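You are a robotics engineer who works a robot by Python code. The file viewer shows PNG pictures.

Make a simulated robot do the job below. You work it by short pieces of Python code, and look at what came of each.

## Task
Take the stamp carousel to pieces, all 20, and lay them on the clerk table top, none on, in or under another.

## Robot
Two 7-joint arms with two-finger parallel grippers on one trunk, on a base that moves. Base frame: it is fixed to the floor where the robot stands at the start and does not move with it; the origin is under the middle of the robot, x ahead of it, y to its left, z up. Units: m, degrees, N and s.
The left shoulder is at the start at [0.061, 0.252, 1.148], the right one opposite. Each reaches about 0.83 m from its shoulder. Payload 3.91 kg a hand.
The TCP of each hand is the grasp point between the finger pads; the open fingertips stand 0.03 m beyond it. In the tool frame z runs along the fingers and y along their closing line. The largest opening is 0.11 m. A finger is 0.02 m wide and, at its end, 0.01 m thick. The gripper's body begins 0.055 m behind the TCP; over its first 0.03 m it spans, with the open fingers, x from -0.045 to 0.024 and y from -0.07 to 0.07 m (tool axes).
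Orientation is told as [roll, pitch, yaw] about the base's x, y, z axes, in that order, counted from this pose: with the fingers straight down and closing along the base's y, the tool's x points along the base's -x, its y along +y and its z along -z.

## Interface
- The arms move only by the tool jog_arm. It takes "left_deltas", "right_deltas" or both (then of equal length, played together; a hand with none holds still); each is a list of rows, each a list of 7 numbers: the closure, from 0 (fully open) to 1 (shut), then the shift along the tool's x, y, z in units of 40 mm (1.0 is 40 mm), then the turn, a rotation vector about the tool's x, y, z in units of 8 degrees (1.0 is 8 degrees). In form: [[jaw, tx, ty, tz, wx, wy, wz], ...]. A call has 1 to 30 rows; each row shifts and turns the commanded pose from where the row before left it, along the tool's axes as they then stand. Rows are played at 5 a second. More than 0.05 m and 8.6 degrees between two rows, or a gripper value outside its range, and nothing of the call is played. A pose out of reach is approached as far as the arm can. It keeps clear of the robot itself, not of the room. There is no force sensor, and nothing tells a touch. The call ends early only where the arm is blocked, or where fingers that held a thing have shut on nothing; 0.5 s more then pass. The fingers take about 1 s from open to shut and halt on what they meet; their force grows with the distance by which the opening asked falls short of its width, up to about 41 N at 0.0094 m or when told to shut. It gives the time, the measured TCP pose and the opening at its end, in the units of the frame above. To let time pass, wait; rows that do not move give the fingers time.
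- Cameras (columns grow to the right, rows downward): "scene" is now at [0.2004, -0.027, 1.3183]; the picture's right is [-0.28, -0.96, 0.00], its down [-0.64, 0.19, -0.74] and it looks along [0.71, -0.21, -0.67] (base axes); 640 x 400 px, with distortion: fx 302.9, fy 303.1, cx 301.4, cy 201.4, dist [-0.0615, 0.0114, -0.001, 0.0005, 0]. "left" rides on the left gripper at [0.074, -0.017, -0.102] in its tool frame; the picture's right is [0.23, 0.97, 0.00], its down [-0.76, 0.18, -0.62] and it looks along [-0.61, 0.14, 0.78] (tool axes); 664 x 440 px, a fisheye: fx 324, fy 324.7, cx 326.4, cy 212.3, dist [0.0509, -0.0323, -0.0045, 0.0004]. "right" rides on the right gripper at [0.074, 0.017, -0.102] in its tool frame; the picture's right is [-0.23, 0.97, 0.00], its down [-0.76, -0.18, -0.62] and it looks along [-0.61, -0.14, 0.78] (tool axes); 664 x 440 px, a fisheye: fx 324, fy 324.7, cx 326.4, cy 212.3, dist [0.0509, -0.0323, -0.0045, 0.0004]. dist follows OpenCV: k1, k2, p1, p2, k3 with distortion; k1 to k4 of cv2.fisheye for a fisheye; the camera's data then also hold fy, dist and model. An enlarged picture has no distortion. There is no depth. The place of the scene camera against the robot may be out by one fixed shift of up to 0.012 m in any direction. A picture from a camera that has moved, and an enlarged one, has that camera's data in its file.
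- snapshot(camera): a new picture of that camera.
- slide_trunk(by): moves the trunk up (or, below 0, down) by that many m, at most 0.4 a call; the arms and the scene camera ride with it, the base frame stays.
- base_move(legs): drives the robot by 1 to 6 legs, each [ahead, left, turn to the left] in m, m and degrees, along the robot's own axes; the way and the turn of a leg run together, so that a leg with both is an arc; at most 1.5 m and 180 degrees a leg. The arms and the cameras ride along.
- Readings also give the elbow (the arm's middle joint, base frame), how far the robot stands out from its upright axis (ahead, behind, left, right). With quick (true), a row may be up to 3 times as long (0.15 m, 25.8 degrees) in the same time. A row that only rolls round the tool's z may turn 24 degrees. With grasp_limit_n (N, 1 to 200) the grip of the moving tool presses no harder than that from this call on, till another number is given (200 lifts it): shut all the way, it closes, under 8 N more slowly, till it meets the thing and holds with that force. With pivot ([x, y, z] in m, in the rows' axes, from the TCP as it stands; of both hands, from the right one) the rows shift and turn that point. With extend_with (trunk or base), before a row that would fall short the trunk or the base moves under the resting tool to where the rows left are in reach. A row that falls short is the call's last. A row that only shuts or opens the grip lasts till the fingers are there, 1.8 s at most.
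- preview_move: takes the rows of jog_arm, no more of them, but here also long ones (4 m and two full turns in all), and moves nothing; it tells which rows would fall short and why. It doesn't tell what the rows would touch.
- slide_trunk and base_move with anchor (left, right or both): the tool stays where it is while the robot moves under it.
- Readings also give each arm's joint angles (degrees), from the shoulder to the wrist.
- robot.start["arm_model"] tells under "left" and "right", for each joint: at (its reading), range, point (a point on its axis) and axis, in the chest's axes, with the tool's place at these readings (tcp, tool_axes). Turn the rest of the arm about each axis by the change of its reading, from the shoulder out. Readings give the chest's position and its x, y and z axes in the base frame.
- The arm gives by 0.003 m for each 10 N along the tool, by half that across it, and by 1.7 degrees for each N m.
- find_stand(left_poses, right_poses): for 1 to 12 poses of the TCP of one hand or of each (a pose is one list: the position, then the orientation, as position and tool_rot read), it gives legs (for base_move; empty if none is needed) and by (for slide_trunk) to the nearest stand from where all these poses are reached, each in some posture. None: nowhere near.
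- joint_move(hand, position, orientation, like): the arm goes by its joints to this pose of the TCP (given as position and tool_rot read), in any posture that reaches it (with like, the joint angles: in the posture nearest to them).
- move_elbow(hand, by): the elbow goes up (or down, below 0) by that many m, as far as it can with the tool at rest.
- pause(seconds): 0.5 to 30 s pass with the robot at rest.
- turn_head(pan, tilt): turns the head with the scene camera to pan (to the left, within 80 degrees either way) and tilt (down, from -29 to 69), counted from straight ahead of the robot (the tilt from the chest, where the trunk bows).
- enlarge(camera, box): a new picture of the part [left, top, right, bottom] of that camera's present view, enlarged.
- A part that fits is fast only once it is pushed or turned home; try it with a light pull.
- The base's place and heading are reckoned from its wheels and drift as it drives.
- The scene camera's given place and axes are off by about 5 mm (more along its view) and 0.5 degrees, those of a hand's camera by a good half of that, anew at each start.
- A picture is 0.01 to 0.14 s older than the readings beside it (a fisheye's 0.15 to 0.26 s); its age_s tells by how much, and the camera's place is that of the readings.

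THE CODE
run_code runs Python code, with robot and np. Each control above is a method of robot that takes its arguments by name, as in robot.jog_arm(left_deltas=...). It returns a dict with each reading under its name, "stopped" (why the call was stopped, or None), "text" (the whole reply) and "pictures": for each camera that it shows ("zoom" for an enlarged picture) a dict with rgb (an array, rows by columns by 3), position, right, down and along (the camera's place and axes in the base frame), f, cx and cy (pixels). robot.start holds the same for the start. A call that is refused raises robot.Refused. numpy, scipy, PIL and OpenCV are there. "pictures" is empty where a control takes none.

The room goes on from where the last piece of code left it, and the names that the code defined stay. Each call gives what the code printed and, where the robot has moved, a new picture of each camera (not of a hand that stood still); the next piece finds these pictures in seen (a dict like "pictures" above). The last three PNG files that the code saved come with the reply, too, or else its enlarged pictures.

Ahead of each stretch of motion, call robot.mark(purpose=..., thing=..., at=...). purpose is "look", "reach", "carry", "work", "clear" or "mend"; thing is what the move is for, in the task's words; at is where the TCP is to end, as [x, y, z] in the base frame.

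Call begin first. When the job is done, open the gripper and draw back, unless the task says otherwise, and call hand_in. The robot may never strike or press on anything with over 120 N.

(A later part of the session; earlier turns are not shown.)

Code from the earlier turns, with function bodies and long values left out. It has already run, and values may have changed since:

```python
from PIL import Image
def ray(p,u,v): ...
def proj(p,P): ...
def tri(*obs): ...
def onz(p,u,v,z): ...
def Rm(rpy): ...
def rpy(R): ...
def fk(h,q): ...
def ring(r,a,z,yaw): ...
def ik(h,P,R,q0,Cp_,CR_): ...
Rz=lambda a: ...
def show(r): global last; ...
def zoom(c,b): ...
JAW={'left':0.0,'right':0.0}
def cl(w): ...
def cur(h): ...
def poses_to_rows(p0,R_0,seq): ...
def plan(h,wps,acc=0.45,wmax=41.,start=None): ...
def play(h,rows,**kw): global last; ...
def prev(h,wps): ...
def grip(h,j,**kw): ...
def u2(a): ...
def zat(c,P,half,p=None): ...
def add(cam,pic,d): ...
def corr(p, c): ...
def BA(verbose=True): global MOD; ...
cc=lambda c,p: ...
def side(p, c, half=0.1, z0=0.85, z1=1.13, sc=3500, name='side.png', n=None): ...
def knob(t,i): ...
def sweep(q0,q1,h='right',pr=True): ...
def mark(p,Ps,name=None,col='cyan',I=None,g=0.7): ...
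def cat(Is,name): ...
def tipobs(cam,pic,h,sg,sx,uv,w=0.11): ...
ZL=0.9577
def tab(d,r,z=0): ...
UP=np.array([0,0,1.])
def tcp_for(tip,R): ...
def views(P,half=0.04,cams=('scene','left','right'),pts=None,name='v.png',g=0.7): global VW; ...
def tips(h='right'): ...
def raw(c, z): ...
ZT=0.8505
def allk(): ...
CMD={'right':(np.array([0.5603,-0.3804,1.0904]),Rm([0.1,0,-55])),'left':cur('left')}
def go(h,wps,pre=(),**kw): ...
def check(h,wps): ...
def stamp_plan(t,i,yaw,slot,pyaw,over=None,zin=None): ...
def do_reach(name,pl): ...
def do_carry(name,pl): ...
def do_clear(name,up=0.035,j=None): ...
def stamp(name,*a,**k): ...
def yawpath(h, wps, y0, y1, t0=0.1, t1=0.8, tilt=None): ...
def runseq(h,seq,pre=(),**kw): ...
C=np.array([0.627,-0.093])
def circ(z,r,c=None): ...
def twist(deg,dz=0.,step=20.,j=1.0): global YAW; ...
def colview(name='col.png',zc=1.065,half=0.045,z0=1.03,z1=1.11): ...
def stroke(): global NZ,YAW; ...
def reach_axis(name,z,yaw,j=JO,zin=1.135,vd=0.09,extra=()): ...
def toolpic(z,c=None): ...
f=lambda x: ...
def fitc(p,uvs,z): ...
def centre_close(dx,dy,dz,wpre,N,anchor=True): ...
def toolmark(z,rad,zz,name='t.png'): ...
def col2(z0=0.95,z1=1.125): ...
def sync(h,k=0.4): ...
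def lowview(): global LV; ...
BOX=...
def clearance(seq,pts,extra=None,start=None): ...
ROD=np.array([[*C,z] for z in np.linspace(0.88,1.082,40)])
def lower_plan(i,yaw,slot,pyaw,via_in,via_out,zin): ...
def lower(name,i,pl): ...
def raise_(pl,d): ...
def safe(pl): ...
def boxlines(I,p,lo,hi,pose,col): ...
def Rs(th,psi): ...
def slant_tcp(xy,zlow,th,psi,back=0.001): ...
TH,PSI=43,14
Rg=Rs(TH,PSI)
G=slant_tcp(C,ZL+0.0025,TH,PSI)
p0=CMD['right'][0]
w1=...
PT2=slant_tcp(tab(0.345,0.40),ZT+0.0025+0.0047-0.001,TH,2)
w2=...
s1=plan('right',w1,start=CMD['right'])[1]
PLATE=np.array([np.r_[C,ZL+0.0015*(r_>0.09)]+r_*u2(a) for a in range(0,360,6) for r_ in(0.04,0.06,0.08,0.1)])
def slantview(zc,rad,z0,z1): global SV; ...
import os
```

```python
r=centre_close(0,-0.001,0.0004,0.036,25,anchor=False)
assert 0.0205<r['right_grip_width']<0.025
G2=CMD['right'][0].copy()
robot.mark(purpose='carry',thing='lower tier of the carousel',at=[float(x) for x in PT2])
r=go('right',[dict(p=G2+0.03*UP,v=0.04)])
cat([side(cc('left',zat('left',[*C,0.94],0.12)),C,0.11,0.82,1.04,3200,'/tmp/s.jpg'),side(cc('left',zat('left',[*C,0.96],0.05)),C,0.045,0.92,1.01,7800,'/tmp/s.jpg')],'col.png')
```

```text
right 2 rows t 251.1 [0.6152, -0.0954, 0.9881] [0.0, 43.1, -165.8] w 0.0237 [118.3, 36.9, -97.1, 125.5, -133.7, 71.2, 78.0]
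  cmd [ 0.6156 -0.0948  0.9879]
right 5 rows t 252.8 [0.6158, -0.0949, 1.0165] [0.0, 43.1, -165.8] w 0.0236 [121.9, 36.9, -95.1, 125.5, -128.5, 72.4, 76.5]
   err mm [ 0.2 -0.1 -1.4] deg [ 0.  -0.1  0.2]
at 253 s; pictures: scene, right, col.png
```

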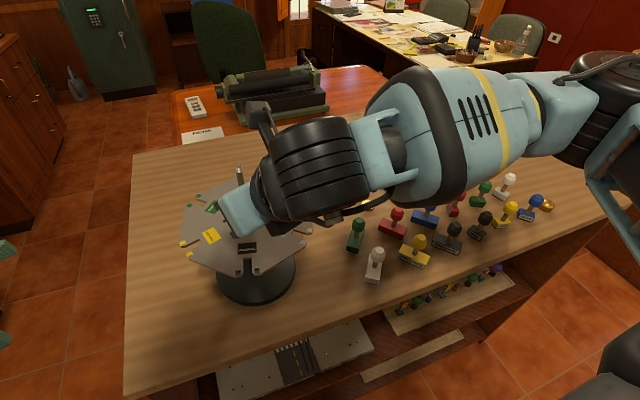

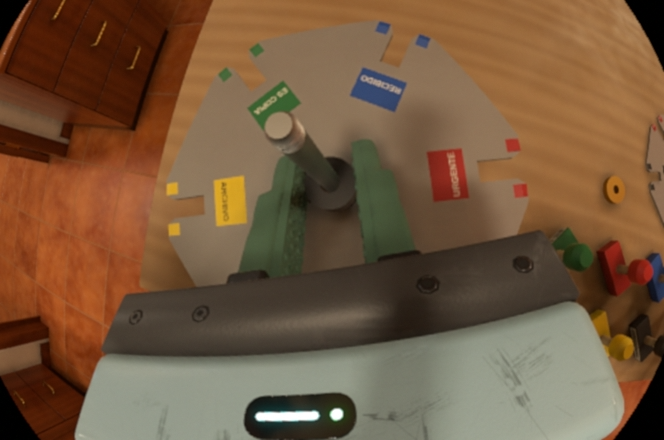

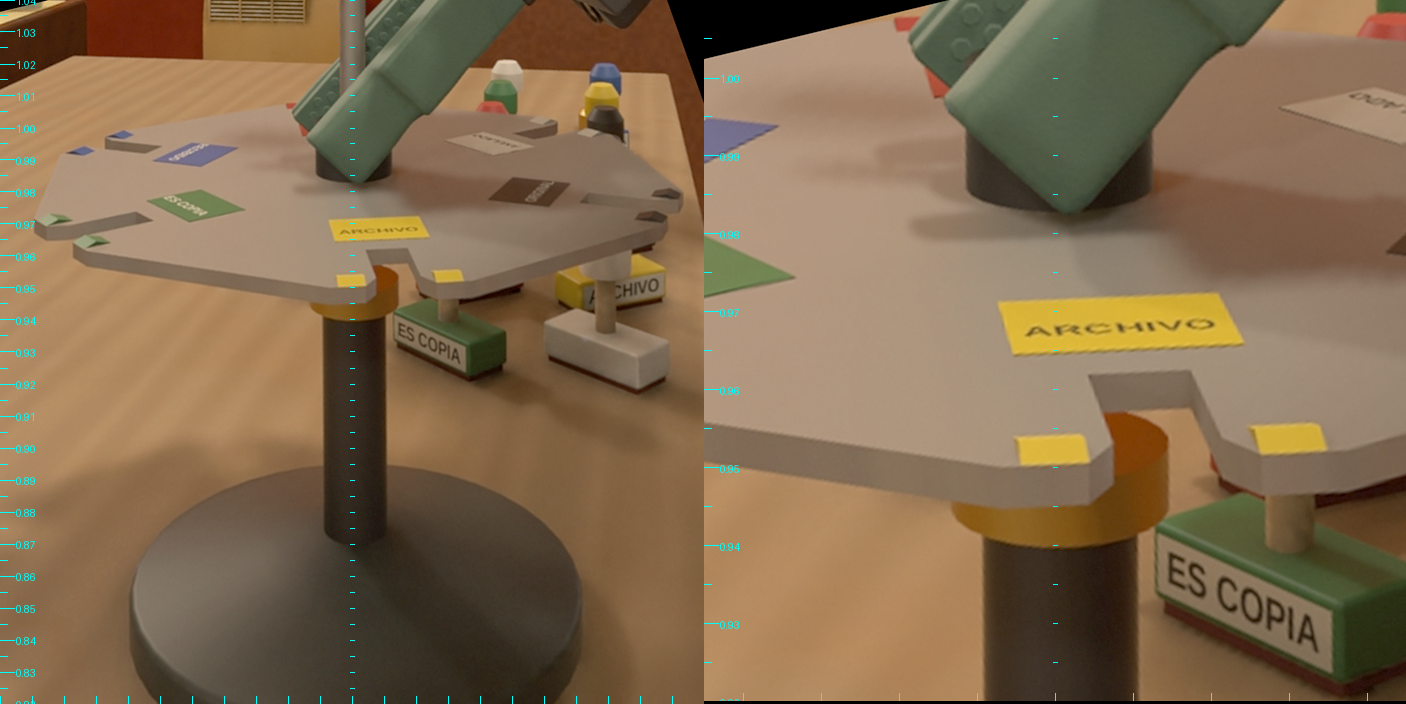

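```python
PT2[2]=G2[2]-(ZL-0.0047-ZT)-0.0006
w=[dict(p=G2+0.155*UP,v=0.07,r=0.008),dict(p=G2+0.158*UP+0.16*u2(-52),R=None,v=0.18,r=0.04),dict(p=PT2+0.1*UP,R=Rs(TH,2),v=0.18,r=0.04),dict(p=PT2+0.014*UP,v=0.13),dict(p=PT2,v=0.025)]
STP=np.array([tab(d,r_,z) for d in(0.058,0.13) for r_ in(0.412,0.493,0.57,0.645,0.715,0.785) for z in(0.87,0.89,0.915)])
s2=plan('right',w,start=CMD['right'])[1];print(clearance(s2,ROD),clearance(s2,STP))
check('right',w);r=go('right',w)
T2c=tab(0.345,0.40,ZT+0.005)
views(T2c,0.1,pts=circ(ZT,0.1,T2c),name='put.png')
cat([side(cc('left',zat('left',[*C,0.91],0.07)),C,0.05,0.86,0.98,5800,'/tmp/s.jpg'),mark(cc('scene',zat('scene',[*C,0.93],0.07)),circ(0.953,0.014))],'col.png')
```

```text
{'body': 0.032, 'wrist': 0.088, 'cam': 0.055, 'f1': 0.023, 'f2': 0.025} {'body': 0.09, 'wrist': 0.077, 'cam': 0.19, 'f1': 0.163, 'f2': 0.157}
right 27 rows t 258.4 [0.7986, -0.2989, 0.8837] [0.0, 43.1, -178.2] w 0.0236 [105.9, 40.3, -96.2, 78.2, -126.5, 42.0, 48.5]
   err mm [-1.5  0.1 -1.1] deg [ 0.  -0.1 -0.2]
at 258 s; pictures: scene, right, put.png, col.png
```

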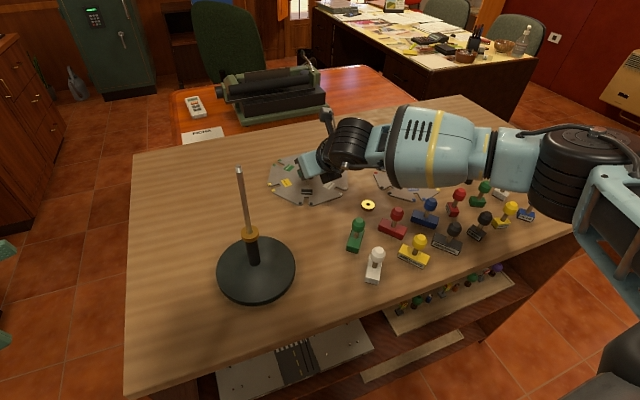

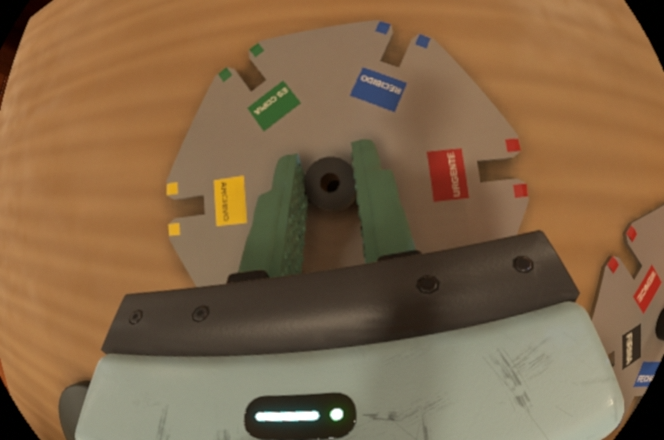

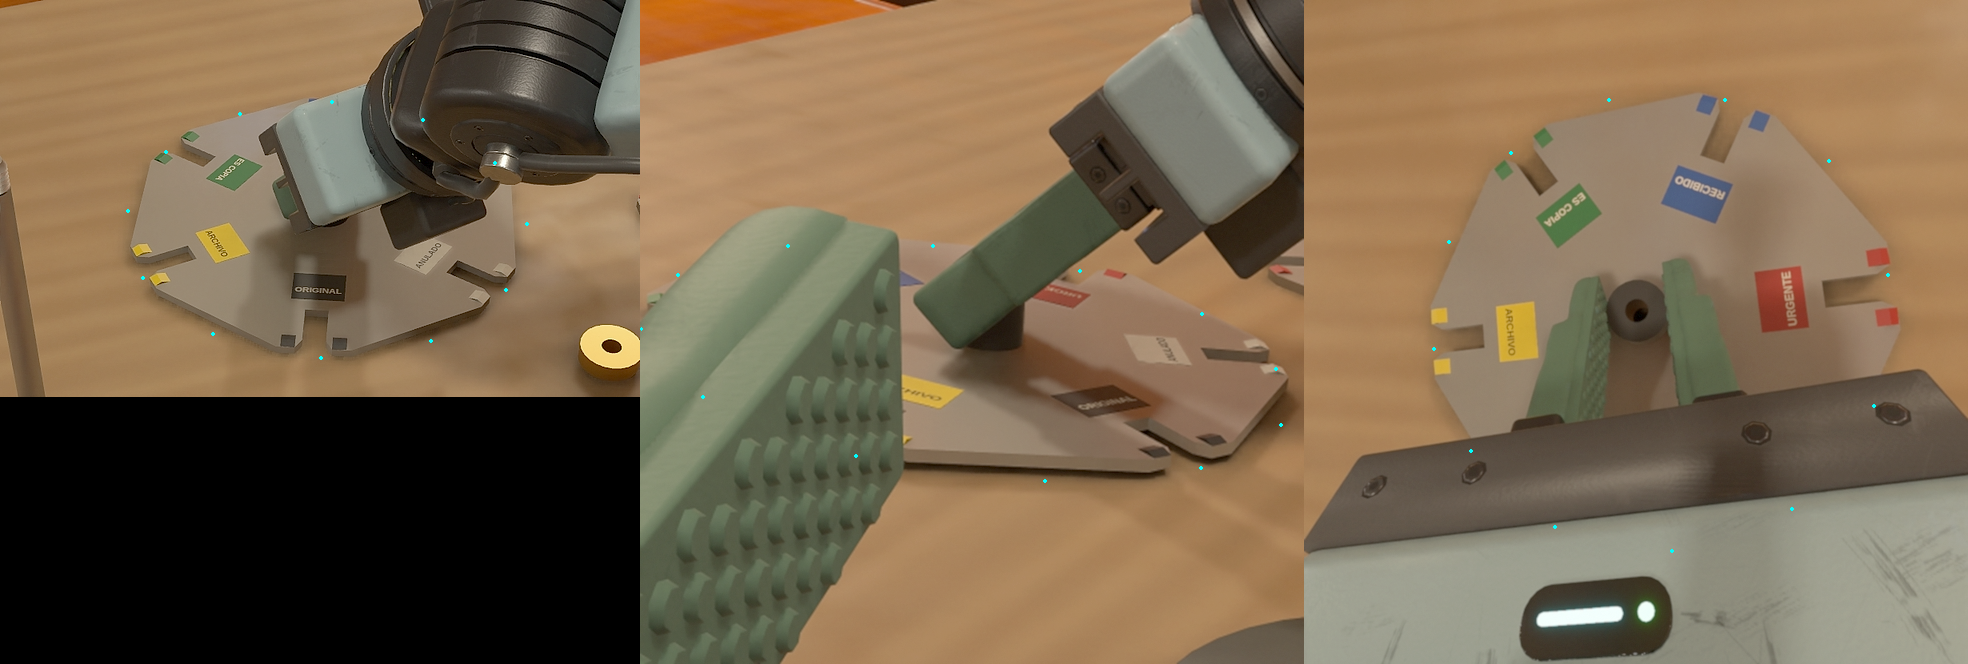

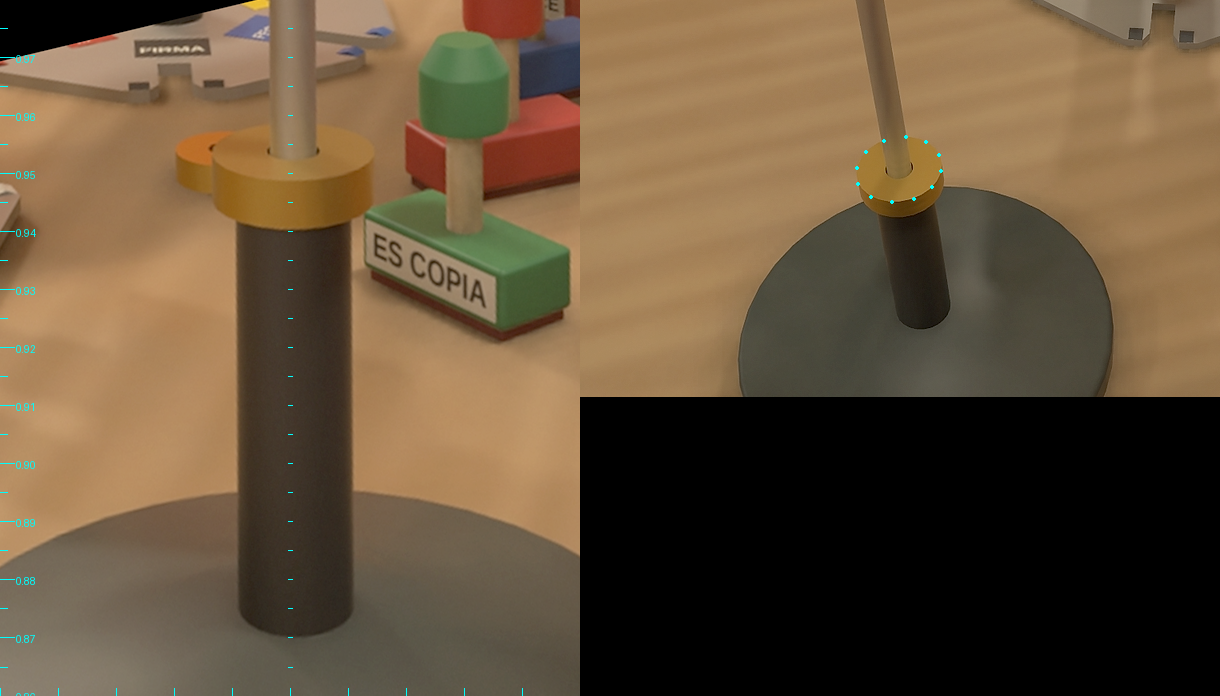

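```python
def clear_back(name,back,up,j):
    p,R=CMD['right'];h=R[:,2]*[1,1,0];h/=np.linalg.norm(h);p=p+up*UP-back*h
    robot.mark(purpose='clear',thing=name,at=[float(x) for x in p]);go('right',[dict(p=p,v=0.15)],pre=[[j,0,0,0,0,0,0]]);sync('right')
clear_back('lower tier of the carousel',0.015,0.03,cl(0.048))
TH,PSI=48,10
Rg=Rs(TH,PSI);G=slant_tcp(C,0.9452-0.0015,TH,PSI,back=0.0005)
p0=CMD['right'][0]
w1=[dict(p=p0+[-0.05,0.015,0.08],R=None,r=0.04),dict(p=[0.555,-0.215,1.0],R=None,r=0.04),dict(p=G-0.06*u2(PSI)+0.012*UP,R=Rg,j=cl(0.05),r=0.02),dict(p=G,v=0.06)]
PW2=slant_tcp(tab(0.06,0.318),ZT+0.0002,TH,0,back=0.0005)
w2=[dict(p=G+0.16*UP,v=0.08,r=0.008),dict(p=[PW2[0],PW2[1],G[2]+0.155],R=Rs(TH,0),r=0.045),dict(p=PW2+0.012*UP,v=0.18),dict(p=PW2,v=0.025)]
s1=plan('right',w1,start=CMD['right'])[1];s2=plan('right',w2,start=(G,Rg))[1]
print(G,clearance(s1,ROD),clearance(s1,STP));print(clearance(s2,ROD,None,(G,Rg)),clearance(s2,STP,None,(G,Rg)))
check('right',w1+w2)
assert min(clearance(s1,ROD).values())>0.018 and min(clearance(s1,STP).values())>0.035
robot.mark(purpose='reach',thing='lower brass ring of the carousel',at=[float(x) for x in G])
r=go('right',w1)
def slantview(zc,rad,z0,z1):
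    p,R=CMD['right'];z=zat('right',[*C,zc],0.04);global SV;SV=z
    pts=[R.T@(np.array(x)-p) for x in circ(zc,rad)+[np.r_[C,zc+k*0.01] for k in range(5)]]
    cat([side(cc('left',zat('left',[*C,(z0+z1)/2],0.05)),C,0.045,z0,z1,8000,'/tmp/s.jpg'),mark(toolpic(z),pts,col='lime')],'col.png')
slantview(0.9532,0.014,0.915,0.995)
```

```text
right 4 rows t 259.8 [0.7856, -0.2995, 0.9163] [0.1, 43.1, -178.1] w 0.0478 [108.4, 43.8, -95.0, 84.5, -125.9, 46.1, 48.9]
   err mm [0.5 0.  1.5] deg [-0.1 -0.1 -0.2]
[ 0.6125 -0.0956  0.9704] {'body': 0.04, 'wrist': 0.075, 'cam': 0.027, 'f1': 0.024, 'f2': 0.024} {'body': 0.089, 'wrist': 0.087, 'cam': 0.19, 'f1': 0.059, 'f2': 0.094}
{'body': 0.04, 'wrist': 0.075, 'cam': 0.029, 'f1': 0.024, 'f2': 0.024} {'body': 0.039, 'wrist': 0.11, 'cam': 0.092, 'f1': 0.053, 'f2': 0.117}
Traceback (most recent call last):
  File "code68", line 14, in <module>
    check('right',w1+w2)
    ~~~~~^^^^^^^^^^^^^^^
  File "code30", line 18, in check
    if 'every row is in reach' not in t: raise RuntimeError(t)
                                         ^^^^^^^^^^^^^^^^^^^^^
RuntimeError: right hand would fall short: row 24, 25, 26, 27, 28, 29, 30 (row 24: joint 4 at its end (1 is at the shoulder); short by 0.051 m and 0.0 degrees; another posture of the arm reaches the last pose; with extend_with the robot looks for a place from which the rows are in reach)
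at 260 s; pictures: scene, right
```

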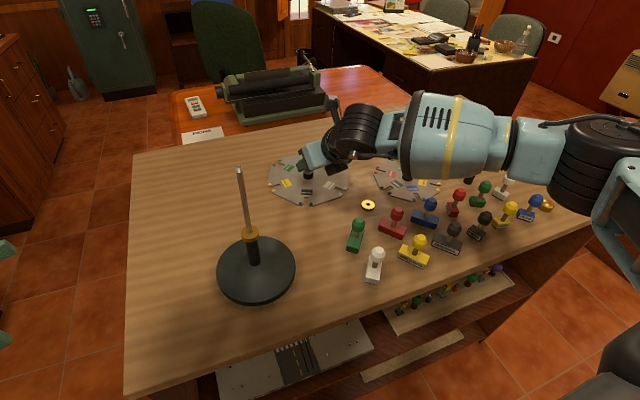

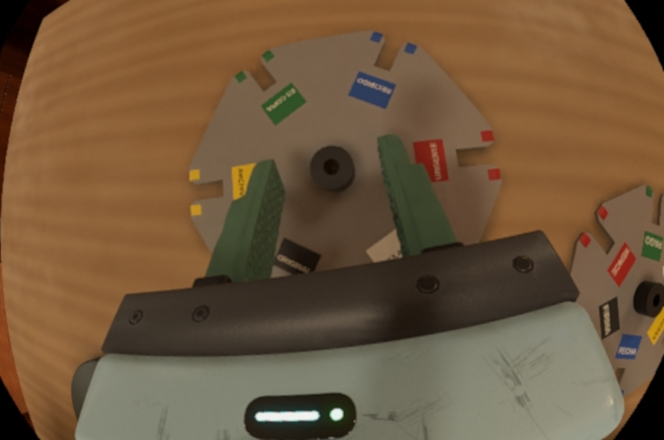

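```python
PW2=slant_tcp(tab(0.11,0.09),ZT+0.0002,TH,2,back=0.0005)
w2=[dict(p=G+0.16*UP,v=0.08,r=0.008),dict(p=[PW2[0],PW2[1],G[2]+0.158],R=Rs(TH,2),r=0.04),dict(p=PW2+0.012*UP,v=0.18),dict(p=PW2,v=0.025)]
s2=plan('right',w2,start=(G,Rg))[1]
FOOT=np.array([np.r_[C,0.875-r_*0.2]+r_*u2(a) for a in range(0,360,10) for r_ in(0.02,0.045,0.07)])
print(clearance(s2,ROD,None,(G,Rg)),clearance(s2,FOOT,None,(G,Rg)),clearance(s2,np.array(tips('left')),None,(G,Rg)))
check('right',w1+w2)
robot.mark(purpose='reach',thing='lower brass ring of the carousel',at=[float(x) for x in G])
r=go('right',w1)
def slantview(zc,rad,z0,z1):
    p,R=CMD['right'];z=zat('right',[*C,zc],0.04);global SV;SV=z
    pts=[R.T@(np.array(x)-p) for x in circ(zc,rad)+[np.r_[C,zc+k*0.01] for k in range(5)]]
    cat([side(cc('left',zat('left',[*C,(z0+z1)/2],0.05)),C,0.045,z0,z1,8000,'/tmp/s.jpg'),mark(toolpic(z),pts,col='lime')],'col.png')
slantview(0.9532,0.014,0.915,0.995)
```

```text
{'body': 0.04, 'wrist': 0.075, 'cam': 0.029, 'f1': 0.02, 'f2': 0.024} {'body': 0.044, 'wrist': 0.116, 'cam': 0.127, 'f1': 0.021, 'f2': 0.074} {'body': 0.065, 'wrist': 0.085, 'cam': 0.133, 'f1': 0.16, 'f2': 0.096}
right 17 rows t 263.6 [0.6138, -0.0957, 0.9707] [-0.2, 47.8, -170.2] w 0.0503 [110.6, 36.4, -94.2, 127.3, -145.2, 77.1, 82.8]
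   err mm [ 1.3 -0.1  0.3] deg [ 0.1  0.2 -0.1]
at 264 s; pictures: scene, right, col.png
```

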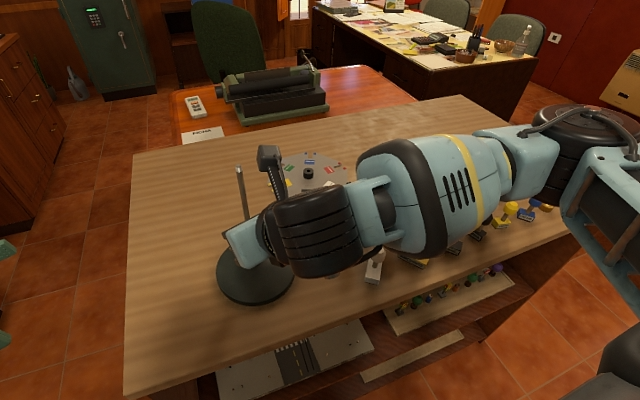

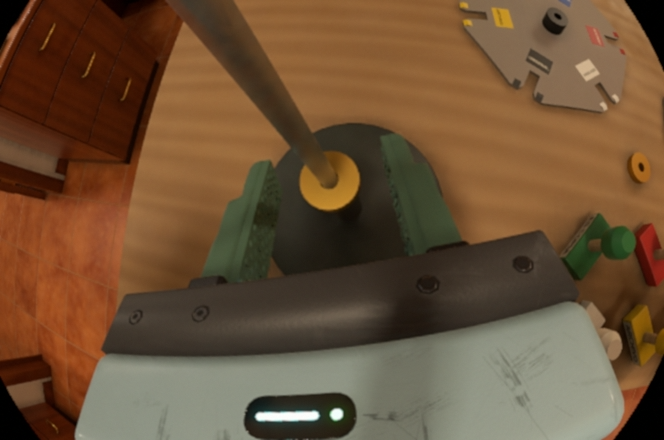

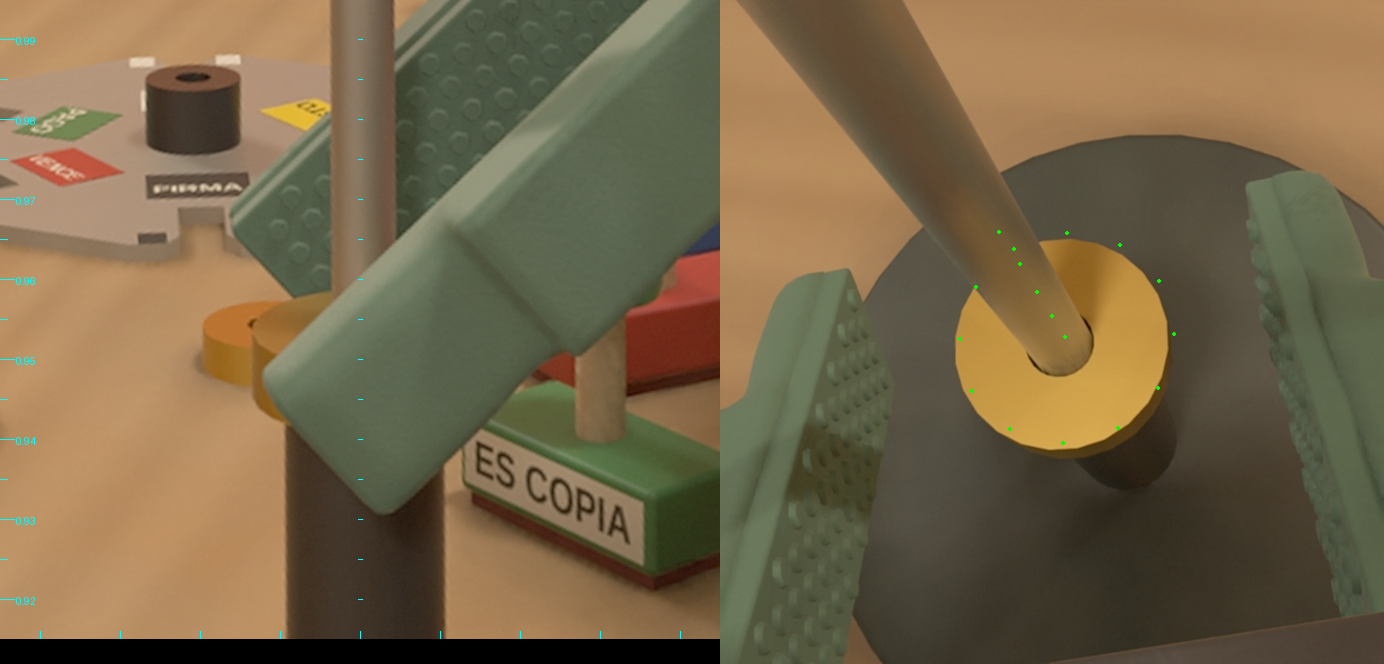

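```python
r=centre_close(-0.0003,-0.0005,0.0003,0.04,15,anchor=False)
assert 0.025<r['right_grip_width']<0.030
G2=CMD['right'][0].copy()
robot.mark(purpose='carry',thing='lower brass ring of the carousel',at=[float(x) for x in PW2])
r=go('right',[dict(p=G2+0.152*UP,v=0.075)])
col2(0.84,1.13)
```

```text
right 2 rows t 265.9 [0.6138, -0.0948, 0.9702] [-0.4, 47.8, -170.3] w 0.0272 [110.4, 36.3, -94.2, 127.4, -145.4, 77.2, 83.0]
  cmd [ 0.6124 -0.0951  0.97  ]
right 11 rows t 268.5 [0.6133, -0.0952, 1.1228] [-0.3, 47.9, -170.4] w 0.0272 [126.1, 35.7, -81.3, 125.1, -120.6, 83.9, 75.0]
   err mm [ 0.9 -0.1  0.8] deg [ 0.2  0.1 -0.2]
at 269 s; pictures: scene, right, col.png
```

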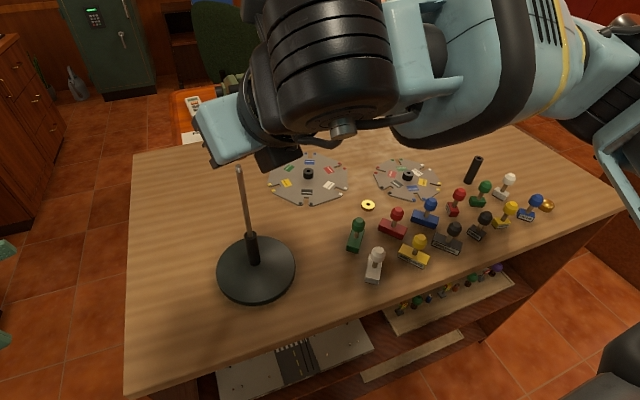

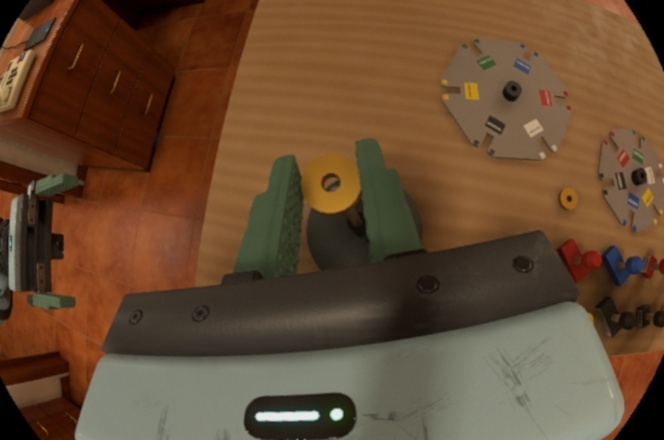

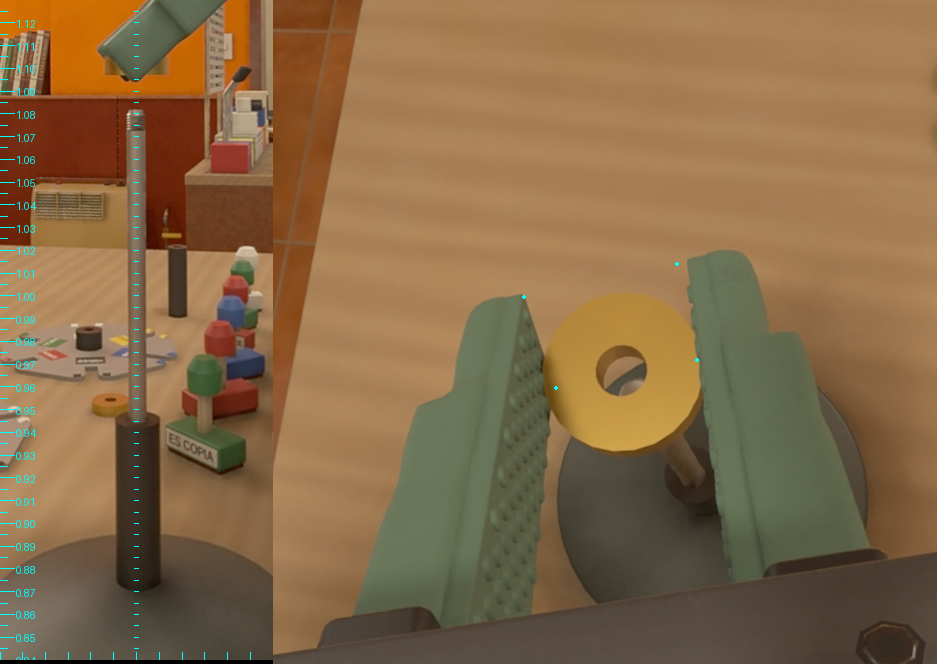

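```python
w=[dict(p=[PW2[0],PW2[1],CMD['right'][0][2]+0.01],R=Rs(TH,2),r=0.035),dict(p=PW2+0.012*UP,v=0.18),dict(p=PW2,v=0.025)]
print(clearance(plan('right',w,start=CMD['right'])[1],ROD))
check('right',w);r=go('right',w)
views(tab(0.11,0.09,ZT+0.005),0.035,cams=('left','right'),pts=circ(ZT,0.014,tab(0.11,0.09)),name='put.png')
```

```text
{'body': 0.076, 'wrist': 0.114, 'cam': 0.095, 'f1': 0.014, 'f2': 0.03}
right 15 rows t 271.8 [0.6029, 0.0368, 0.8777] [0.1, 48.1, -178.0] w 0.0272 [108.1, 5.8, -108.6, 108.4, -151.4, 85.4, 106.9]
   err mm [ 0.6 -0.8  0.3] deg [-0.1 -0.1 -0.1]
at 272 s; pictures: scene, right, put.png
```

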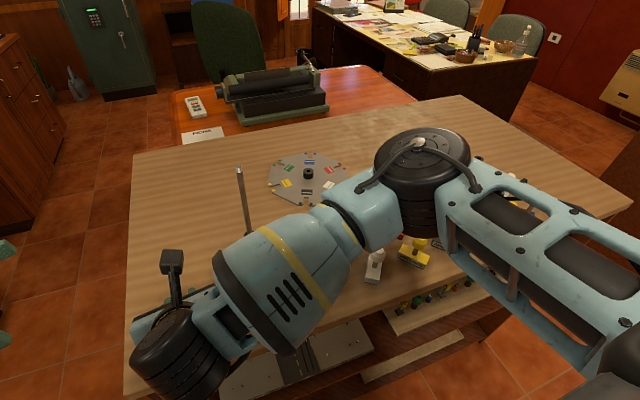

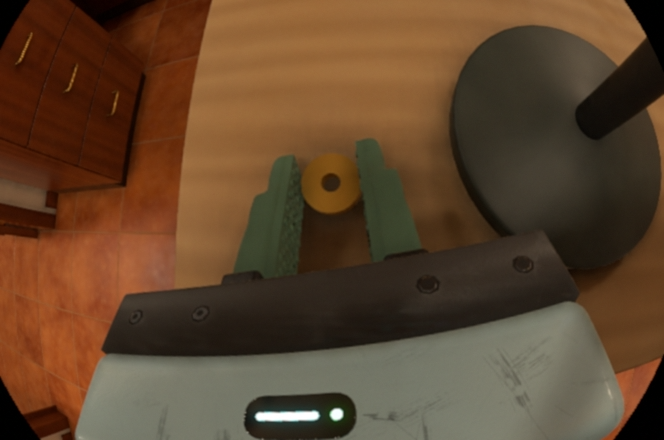

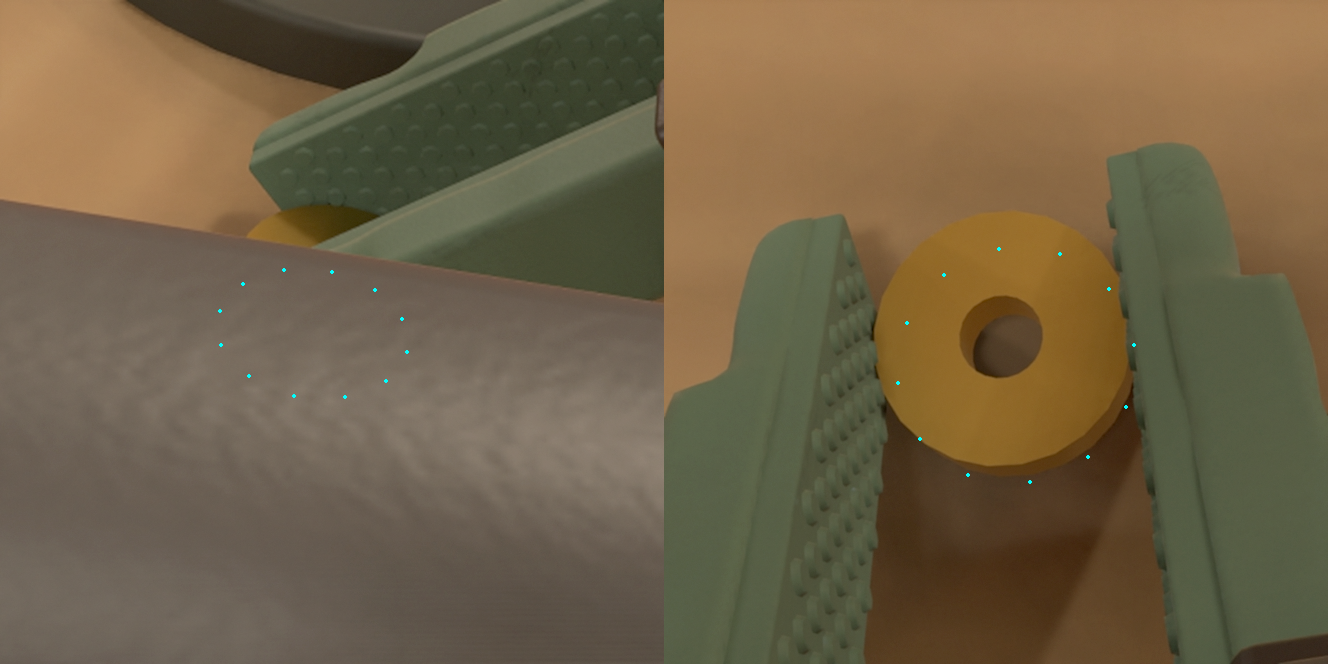

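```python
clear_back('lower brass ring of the carousel',0.008,0.025,cl(0.046))
TH,PSI=55,14
def mid_tcp(xy,z,th,psi): return np.r_[xy[:2],z]-Rs(th,psi)@[0,0,0.017]
Rg=Rs(TH,PSI);G=mid_tcp(C,0.931,TH,PSI)
p0=CMD['right'][0]
w1=[dict(p=[0.545,0.0,0.95],R=None,r=0.035),dict(p=G-0.066*u2(PSI)+0.008*UP,R=Rg,r=0.02),dict(p=G,v=0.065)]
PS2=mid_tcp(tab(0.185,0.092),0.931-(0.8752-ZT)-0.001,TH,2)
w2=[dict(p=G+0.222*UP,v=0.08),dict(p=[PS2[0],PS2[1],G[2]+0.232],R=Rs(TH,2),r=0.035),dict(p=PS2+0.012*UP,v=0.18),dict(p=PS2,v=0.025)]
s1=plan('right',w1,start=CMD['right'])[1];s2=plan('right',w2,start=(G,Rg))[1]
print(G,clearance(s1,ROD),clearance(s1,FOOT),clearance(s1,STP));print(clearance(s2,ROD,None,(G,Rg)),clearance(s2,np.array(tips('left')),None,(G,Rg)))
check('right',w1+w2)
assert min(clearance(s1,ROD).values())>0.018 and min(clearance(s1,FOOT).values())>0.02
robot.mark(purpose='reach',thing='lower sleeve of the carousel',at=[float(x) for x in G])
r=go('right',w1)
slantview(0.9452,0.01,0.9,0.98)
```

```text
right 4 rows t 273.3 [0.5964, 0.038, 0.9022] [0.1, 48.1, -178.0] w 0.0464 [110.0, 6.4, -106.1, 111.6, -149.0, 88.2, 106.3]
   err mm [ 2.1  0.7 -0.2] deg [-0.1 -0.1 -0.1]
[ 0.6135 -0.0964  0.9408] {'body': 0.045, 'wrist': 0.088, 'cam': 0.03, 'f1': 0.024, 'f2': 0.024} {'body': 0.066, 'wrist': 0.134, 'cam': 0.153, 'f1': 0.026, 'f2': 0.044} {'body': 0.087, 'wrist': 0.117, 'cam': 0.18, 'f1': 0.128, 'f2': 0.187}
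{'body': 0.045, 'wrist': 0.07, 'cam': 0.03, 'f1': 0.024, 'f2': 0.024} {'body': 0.079, 'wrist': 0.099, 'cam': 0.153, 'f1': 0.179, 'f2': 0.115}
right 12 rows t 276.2 [0.6147, -0.0973, 0.9404] [0.4, 55.0, -165.7] w 0.0464 [119.1, 35.4, -113.7, 128.0, -160.6, 67.0, 97.0]
   err mm [ 1.2 -0.9 -0.4] deg [-0.2 -0.1 -0. ]
at 276 s; pictures: scene, right, col.png
```

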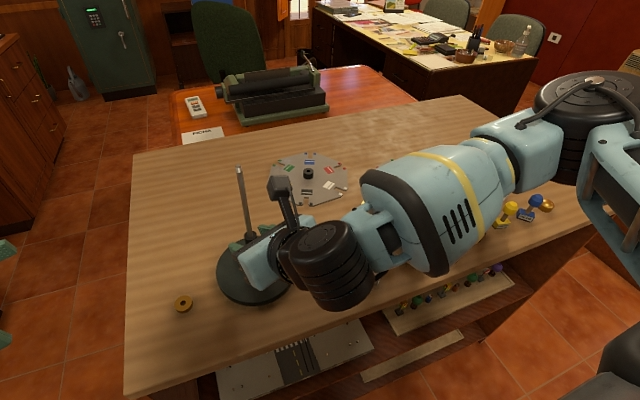

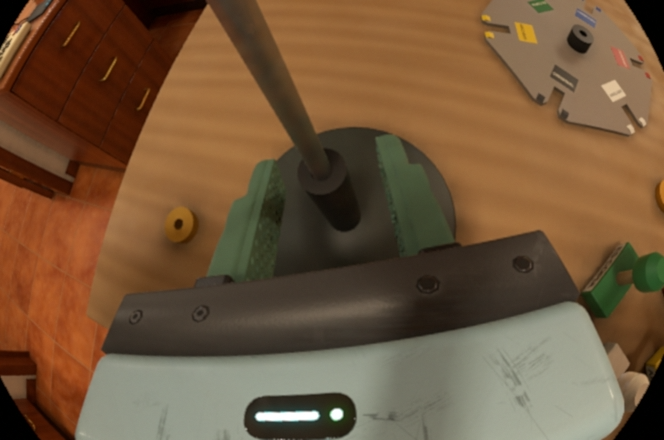

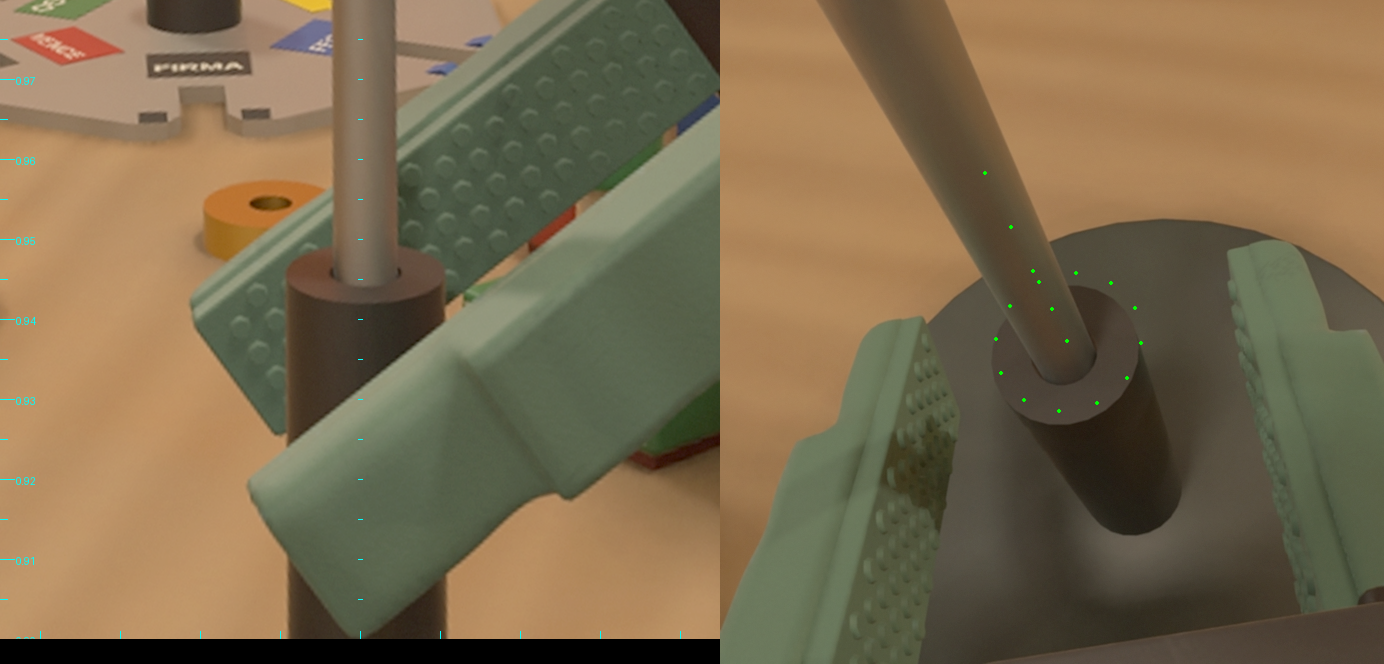

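```python
r=centre_close(0,-0.0007,0,0.032,12,anchor=False)
assert 0.017<r['right_grip_width']<0.022
G2=CMD['right'][0].copy()
robot.mark(purpose='carry',thing='lower sleeve of the carousel',at=[float(x) for x in PS2])
r=go('right',[dict(p=G2+0.012*UP,v=0.035)])
cat([side(cc('left',zat('left',[*C,0.89],0.085)),C,0.08,0.81,0.97,4300,'/tmp/s.jpg')],'col.png')
```

```text
right 2 rows t 278.5 [0.6139, -0.0945, 0.9405] [0.0, 54.6, -166.2] w 0.0196 [119.0, 35.4, -113.4, 128.1, -160.0, 66.8, 96.9]
  cmd [ 0.6133 -0.0957  0.9408]
right 2 rows t 279.3 [0.6145, -0.0954, 0.952] [-0.1, 54.6, -166.2] w 0.0195 [120.2, 35.8, -112.4, 128.8, -158.0, 67.1, 96.1]
   err mm [ 1.2  0.3 -0.8] deg [-0.   0.4 -0.1]
at 279 s; pictures: scene, right, col.png
```

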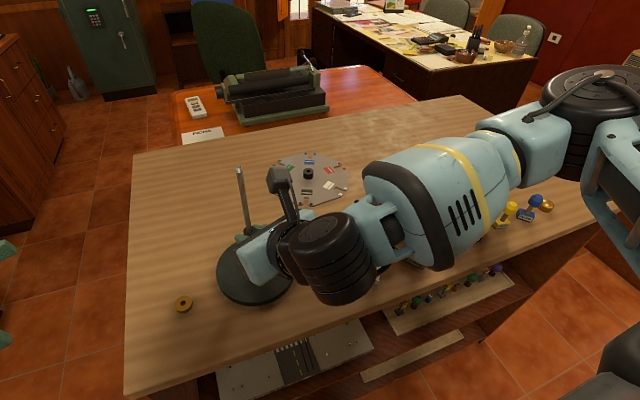

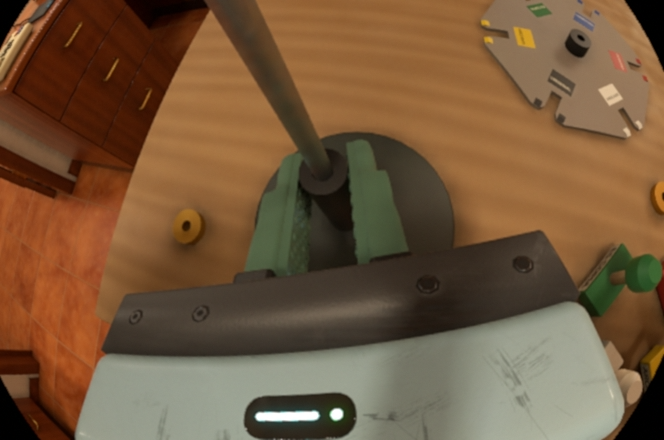

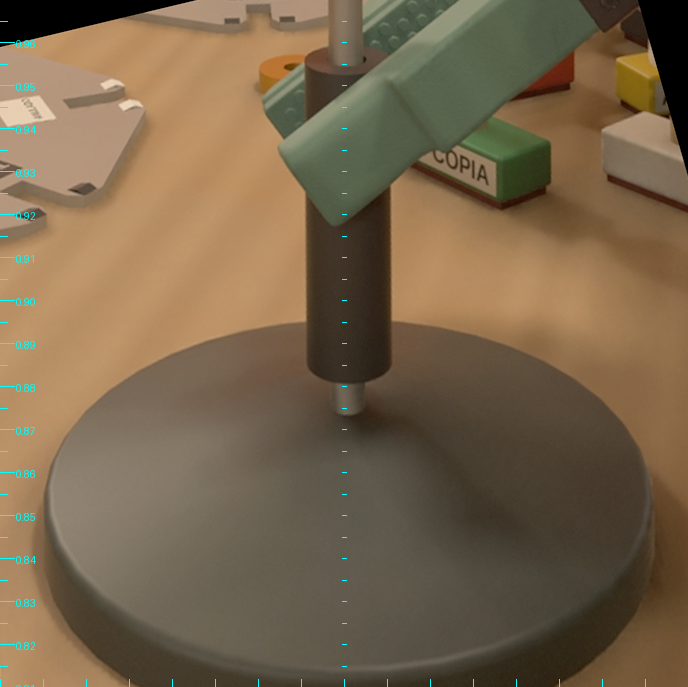

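```python
r=go('right',[dict(p=G2+0.223*UP,v=0.075)])
cat([side(cc('left',zat('left',[*C,0.99],0.17)),C,0.09,0.81,1.14,2000,'/tmp/s.jpg'),side(cc('left',zat('left',[*C,1.1],0.05)),C,0.04,1.06,1.14,8000,'/tmp/s.jpg')],'col.png')
```

```text
right 15 rows t 282.7 [0.6151, -0.0948, 1.1648] [0.0, 54.6, -166.1] w 0.0195 [146.2, 38.4, -98.1, 126.0, -117.6, 67.2, 79.0]
   err mm [1.8 0.9 1. ] deg [-0.1  0.4 -0.1]
at 283 s; pictures: scene, right, col.png
```

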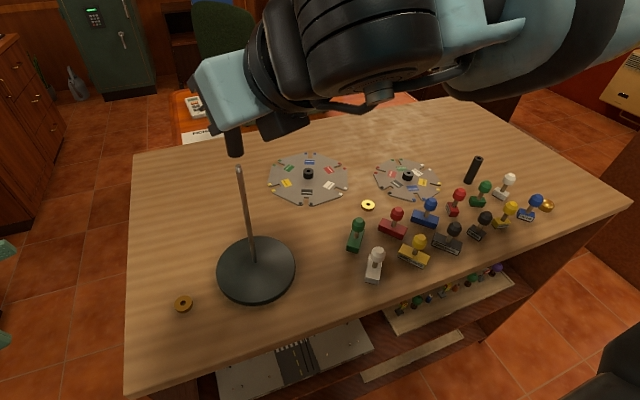

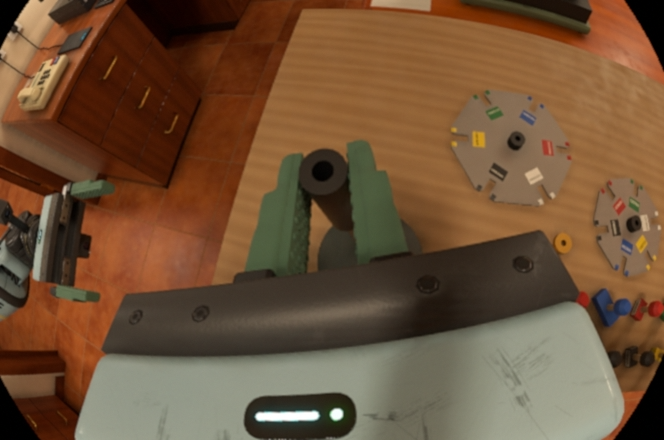

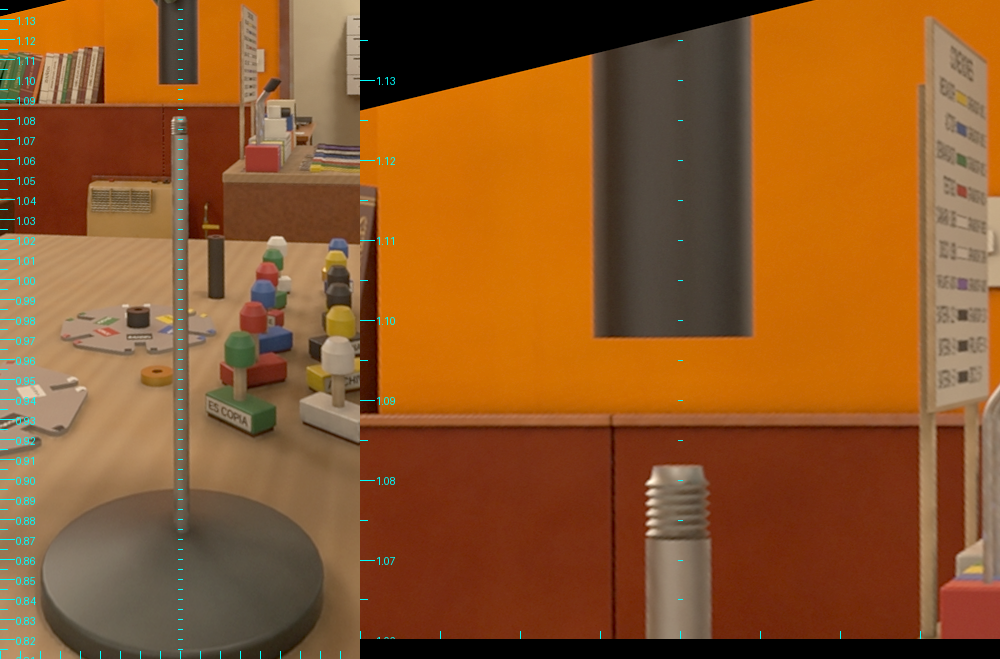

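```python
PS2[2]=0.9145
w=[dict(p=[PS2[0],PS2[1],CMD['right'][0][2]+0.006],R=Rs(TH+0.2,4),r=0.04),dict(p=PS2+0.012*UP,v=0.18),dict(p=PS2,v=0.025)]
print(clearance(plan('right',w,start=CMD['right'])[1],ROD))
check('right',w);r=go('right',w)
views(tab(0.185,0.092,ZT+0.03),0.045,pts=circ(ZT,0.01,tab(0.185,0.092)),name='put.png')
```

```text
{'body': 0.046, 'wrist': 0.067, 'cam': 0.078, 'f1': 0.059, 'f2': 0.062}
right 15 rows t 286.1 [0.6769, 0.0275, 0.9144] [0.0, 54.9, -175.9] w 0.0195 [120.3, 4.9, -117.0, 101.0, -149.9, 71.1, 110.3]
   err mm [-0.4  1.1 -0.1] deg [-0.   0.3  0.1]
at 286 s; pictures: scene, right, put.png
```

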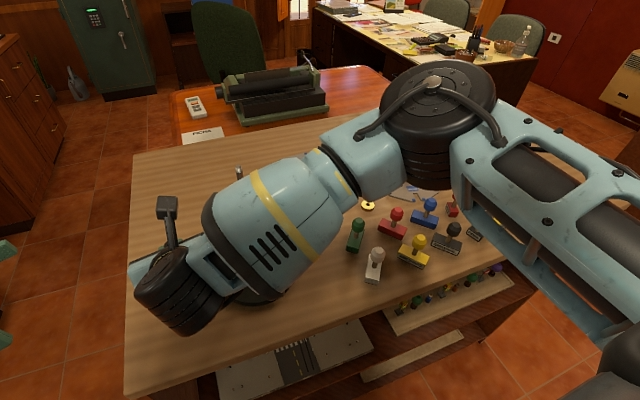

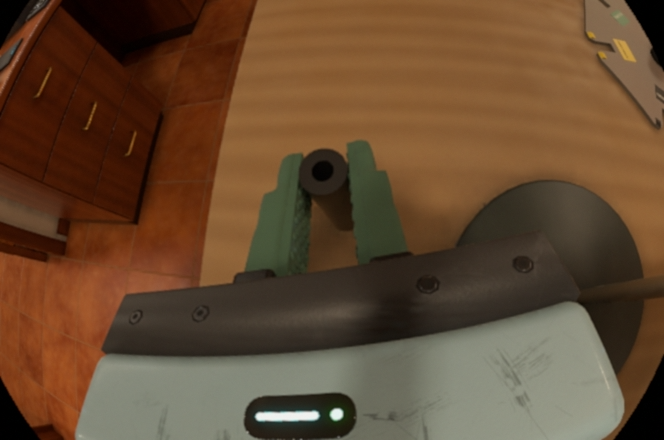

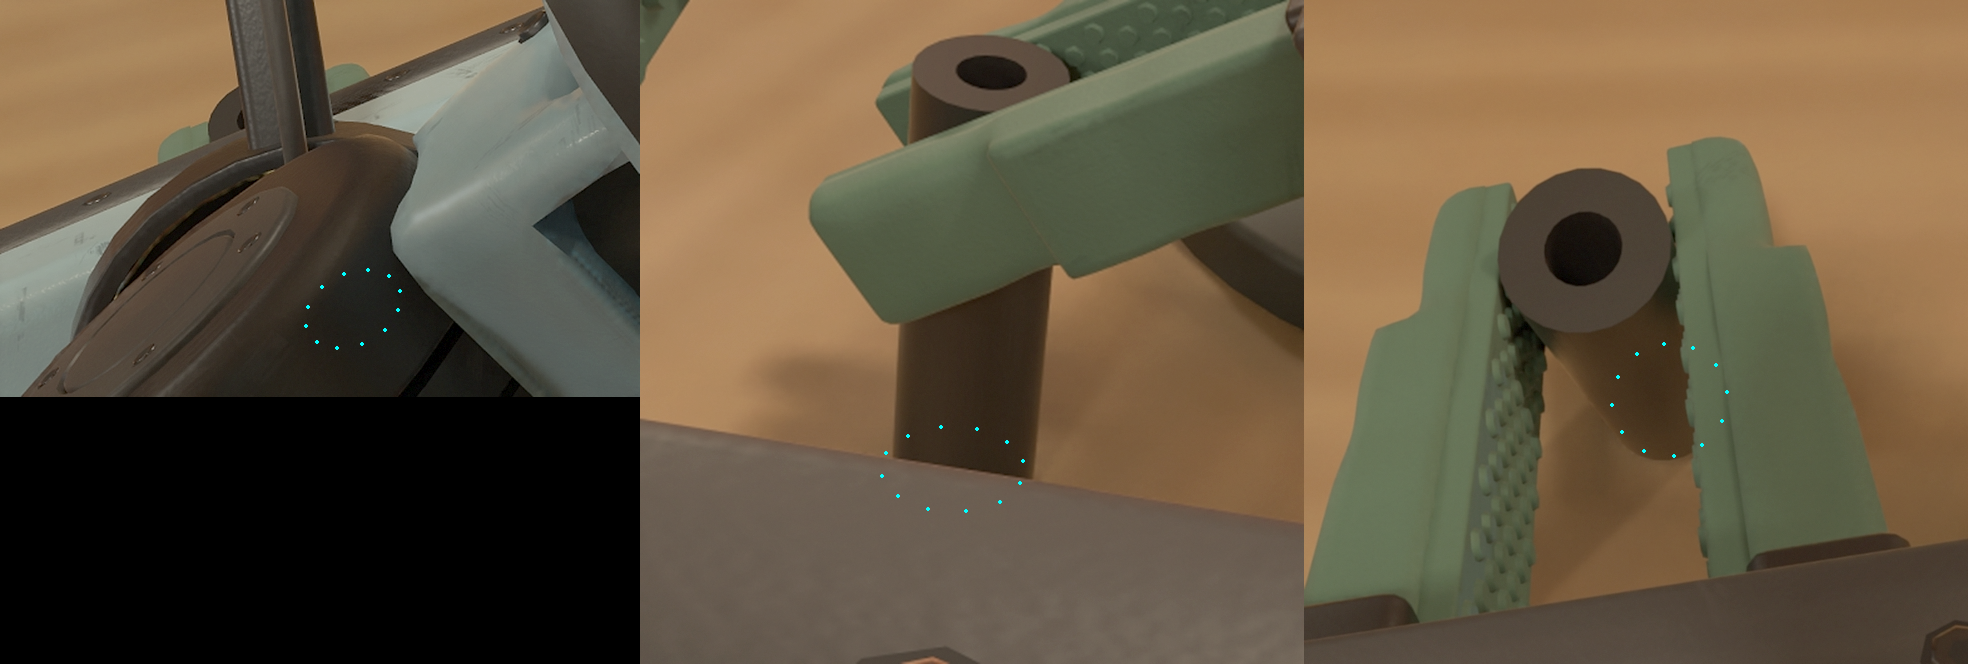

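```python
p0,R_=CMD['right'];E=np.array([0.59,0.022,1.18])
w=[dict(p=p0-0.045*u2(4)+0.05*UP,v=0.1,r=0.025),dict(p=E,j=0.0,v=0.2)]
JAW['right']=cl(0.05)
print(clearance(plan('right',w,start=CMD['right'])[1],ROD,{'open':([-0.011,-0.07,-0.055],[0.011,0.07,0.03])}))
check('right',w)
robot.mark(purpose='clear',thing='lower sleeve of the carousel',at=[float(x) for x in E])
r=go('right',w,pre=[[cl(0.05),0,0,0,0,0,0]])
a=zoom('scene',[335,140,565,295]);b=zoom('scene',[120,140,380,320]);c=zoom('left',[150,40,400,290])
```

```text
{'body': 0.046, 'wrist': 0.068, 'cam': 0.078, 'f1': 0.076, 'f2': 0.14, 'open': 0.046}
right 12 rows t 289.3 [0.5923, 0.0238, 1.181] [-0.2, 55.2, -176.2] w 0.1076 [147.4, 12.8, -92.5, 115.9, -115.5, 85.2, 97.5]
   err mm [2.3 1.8 1. ] deg [ 0.1  0.  -0. ]
at 289 s; pictures: scene, right, 548_zoom.png, 549_zoom.png, 550_zoom.png
```

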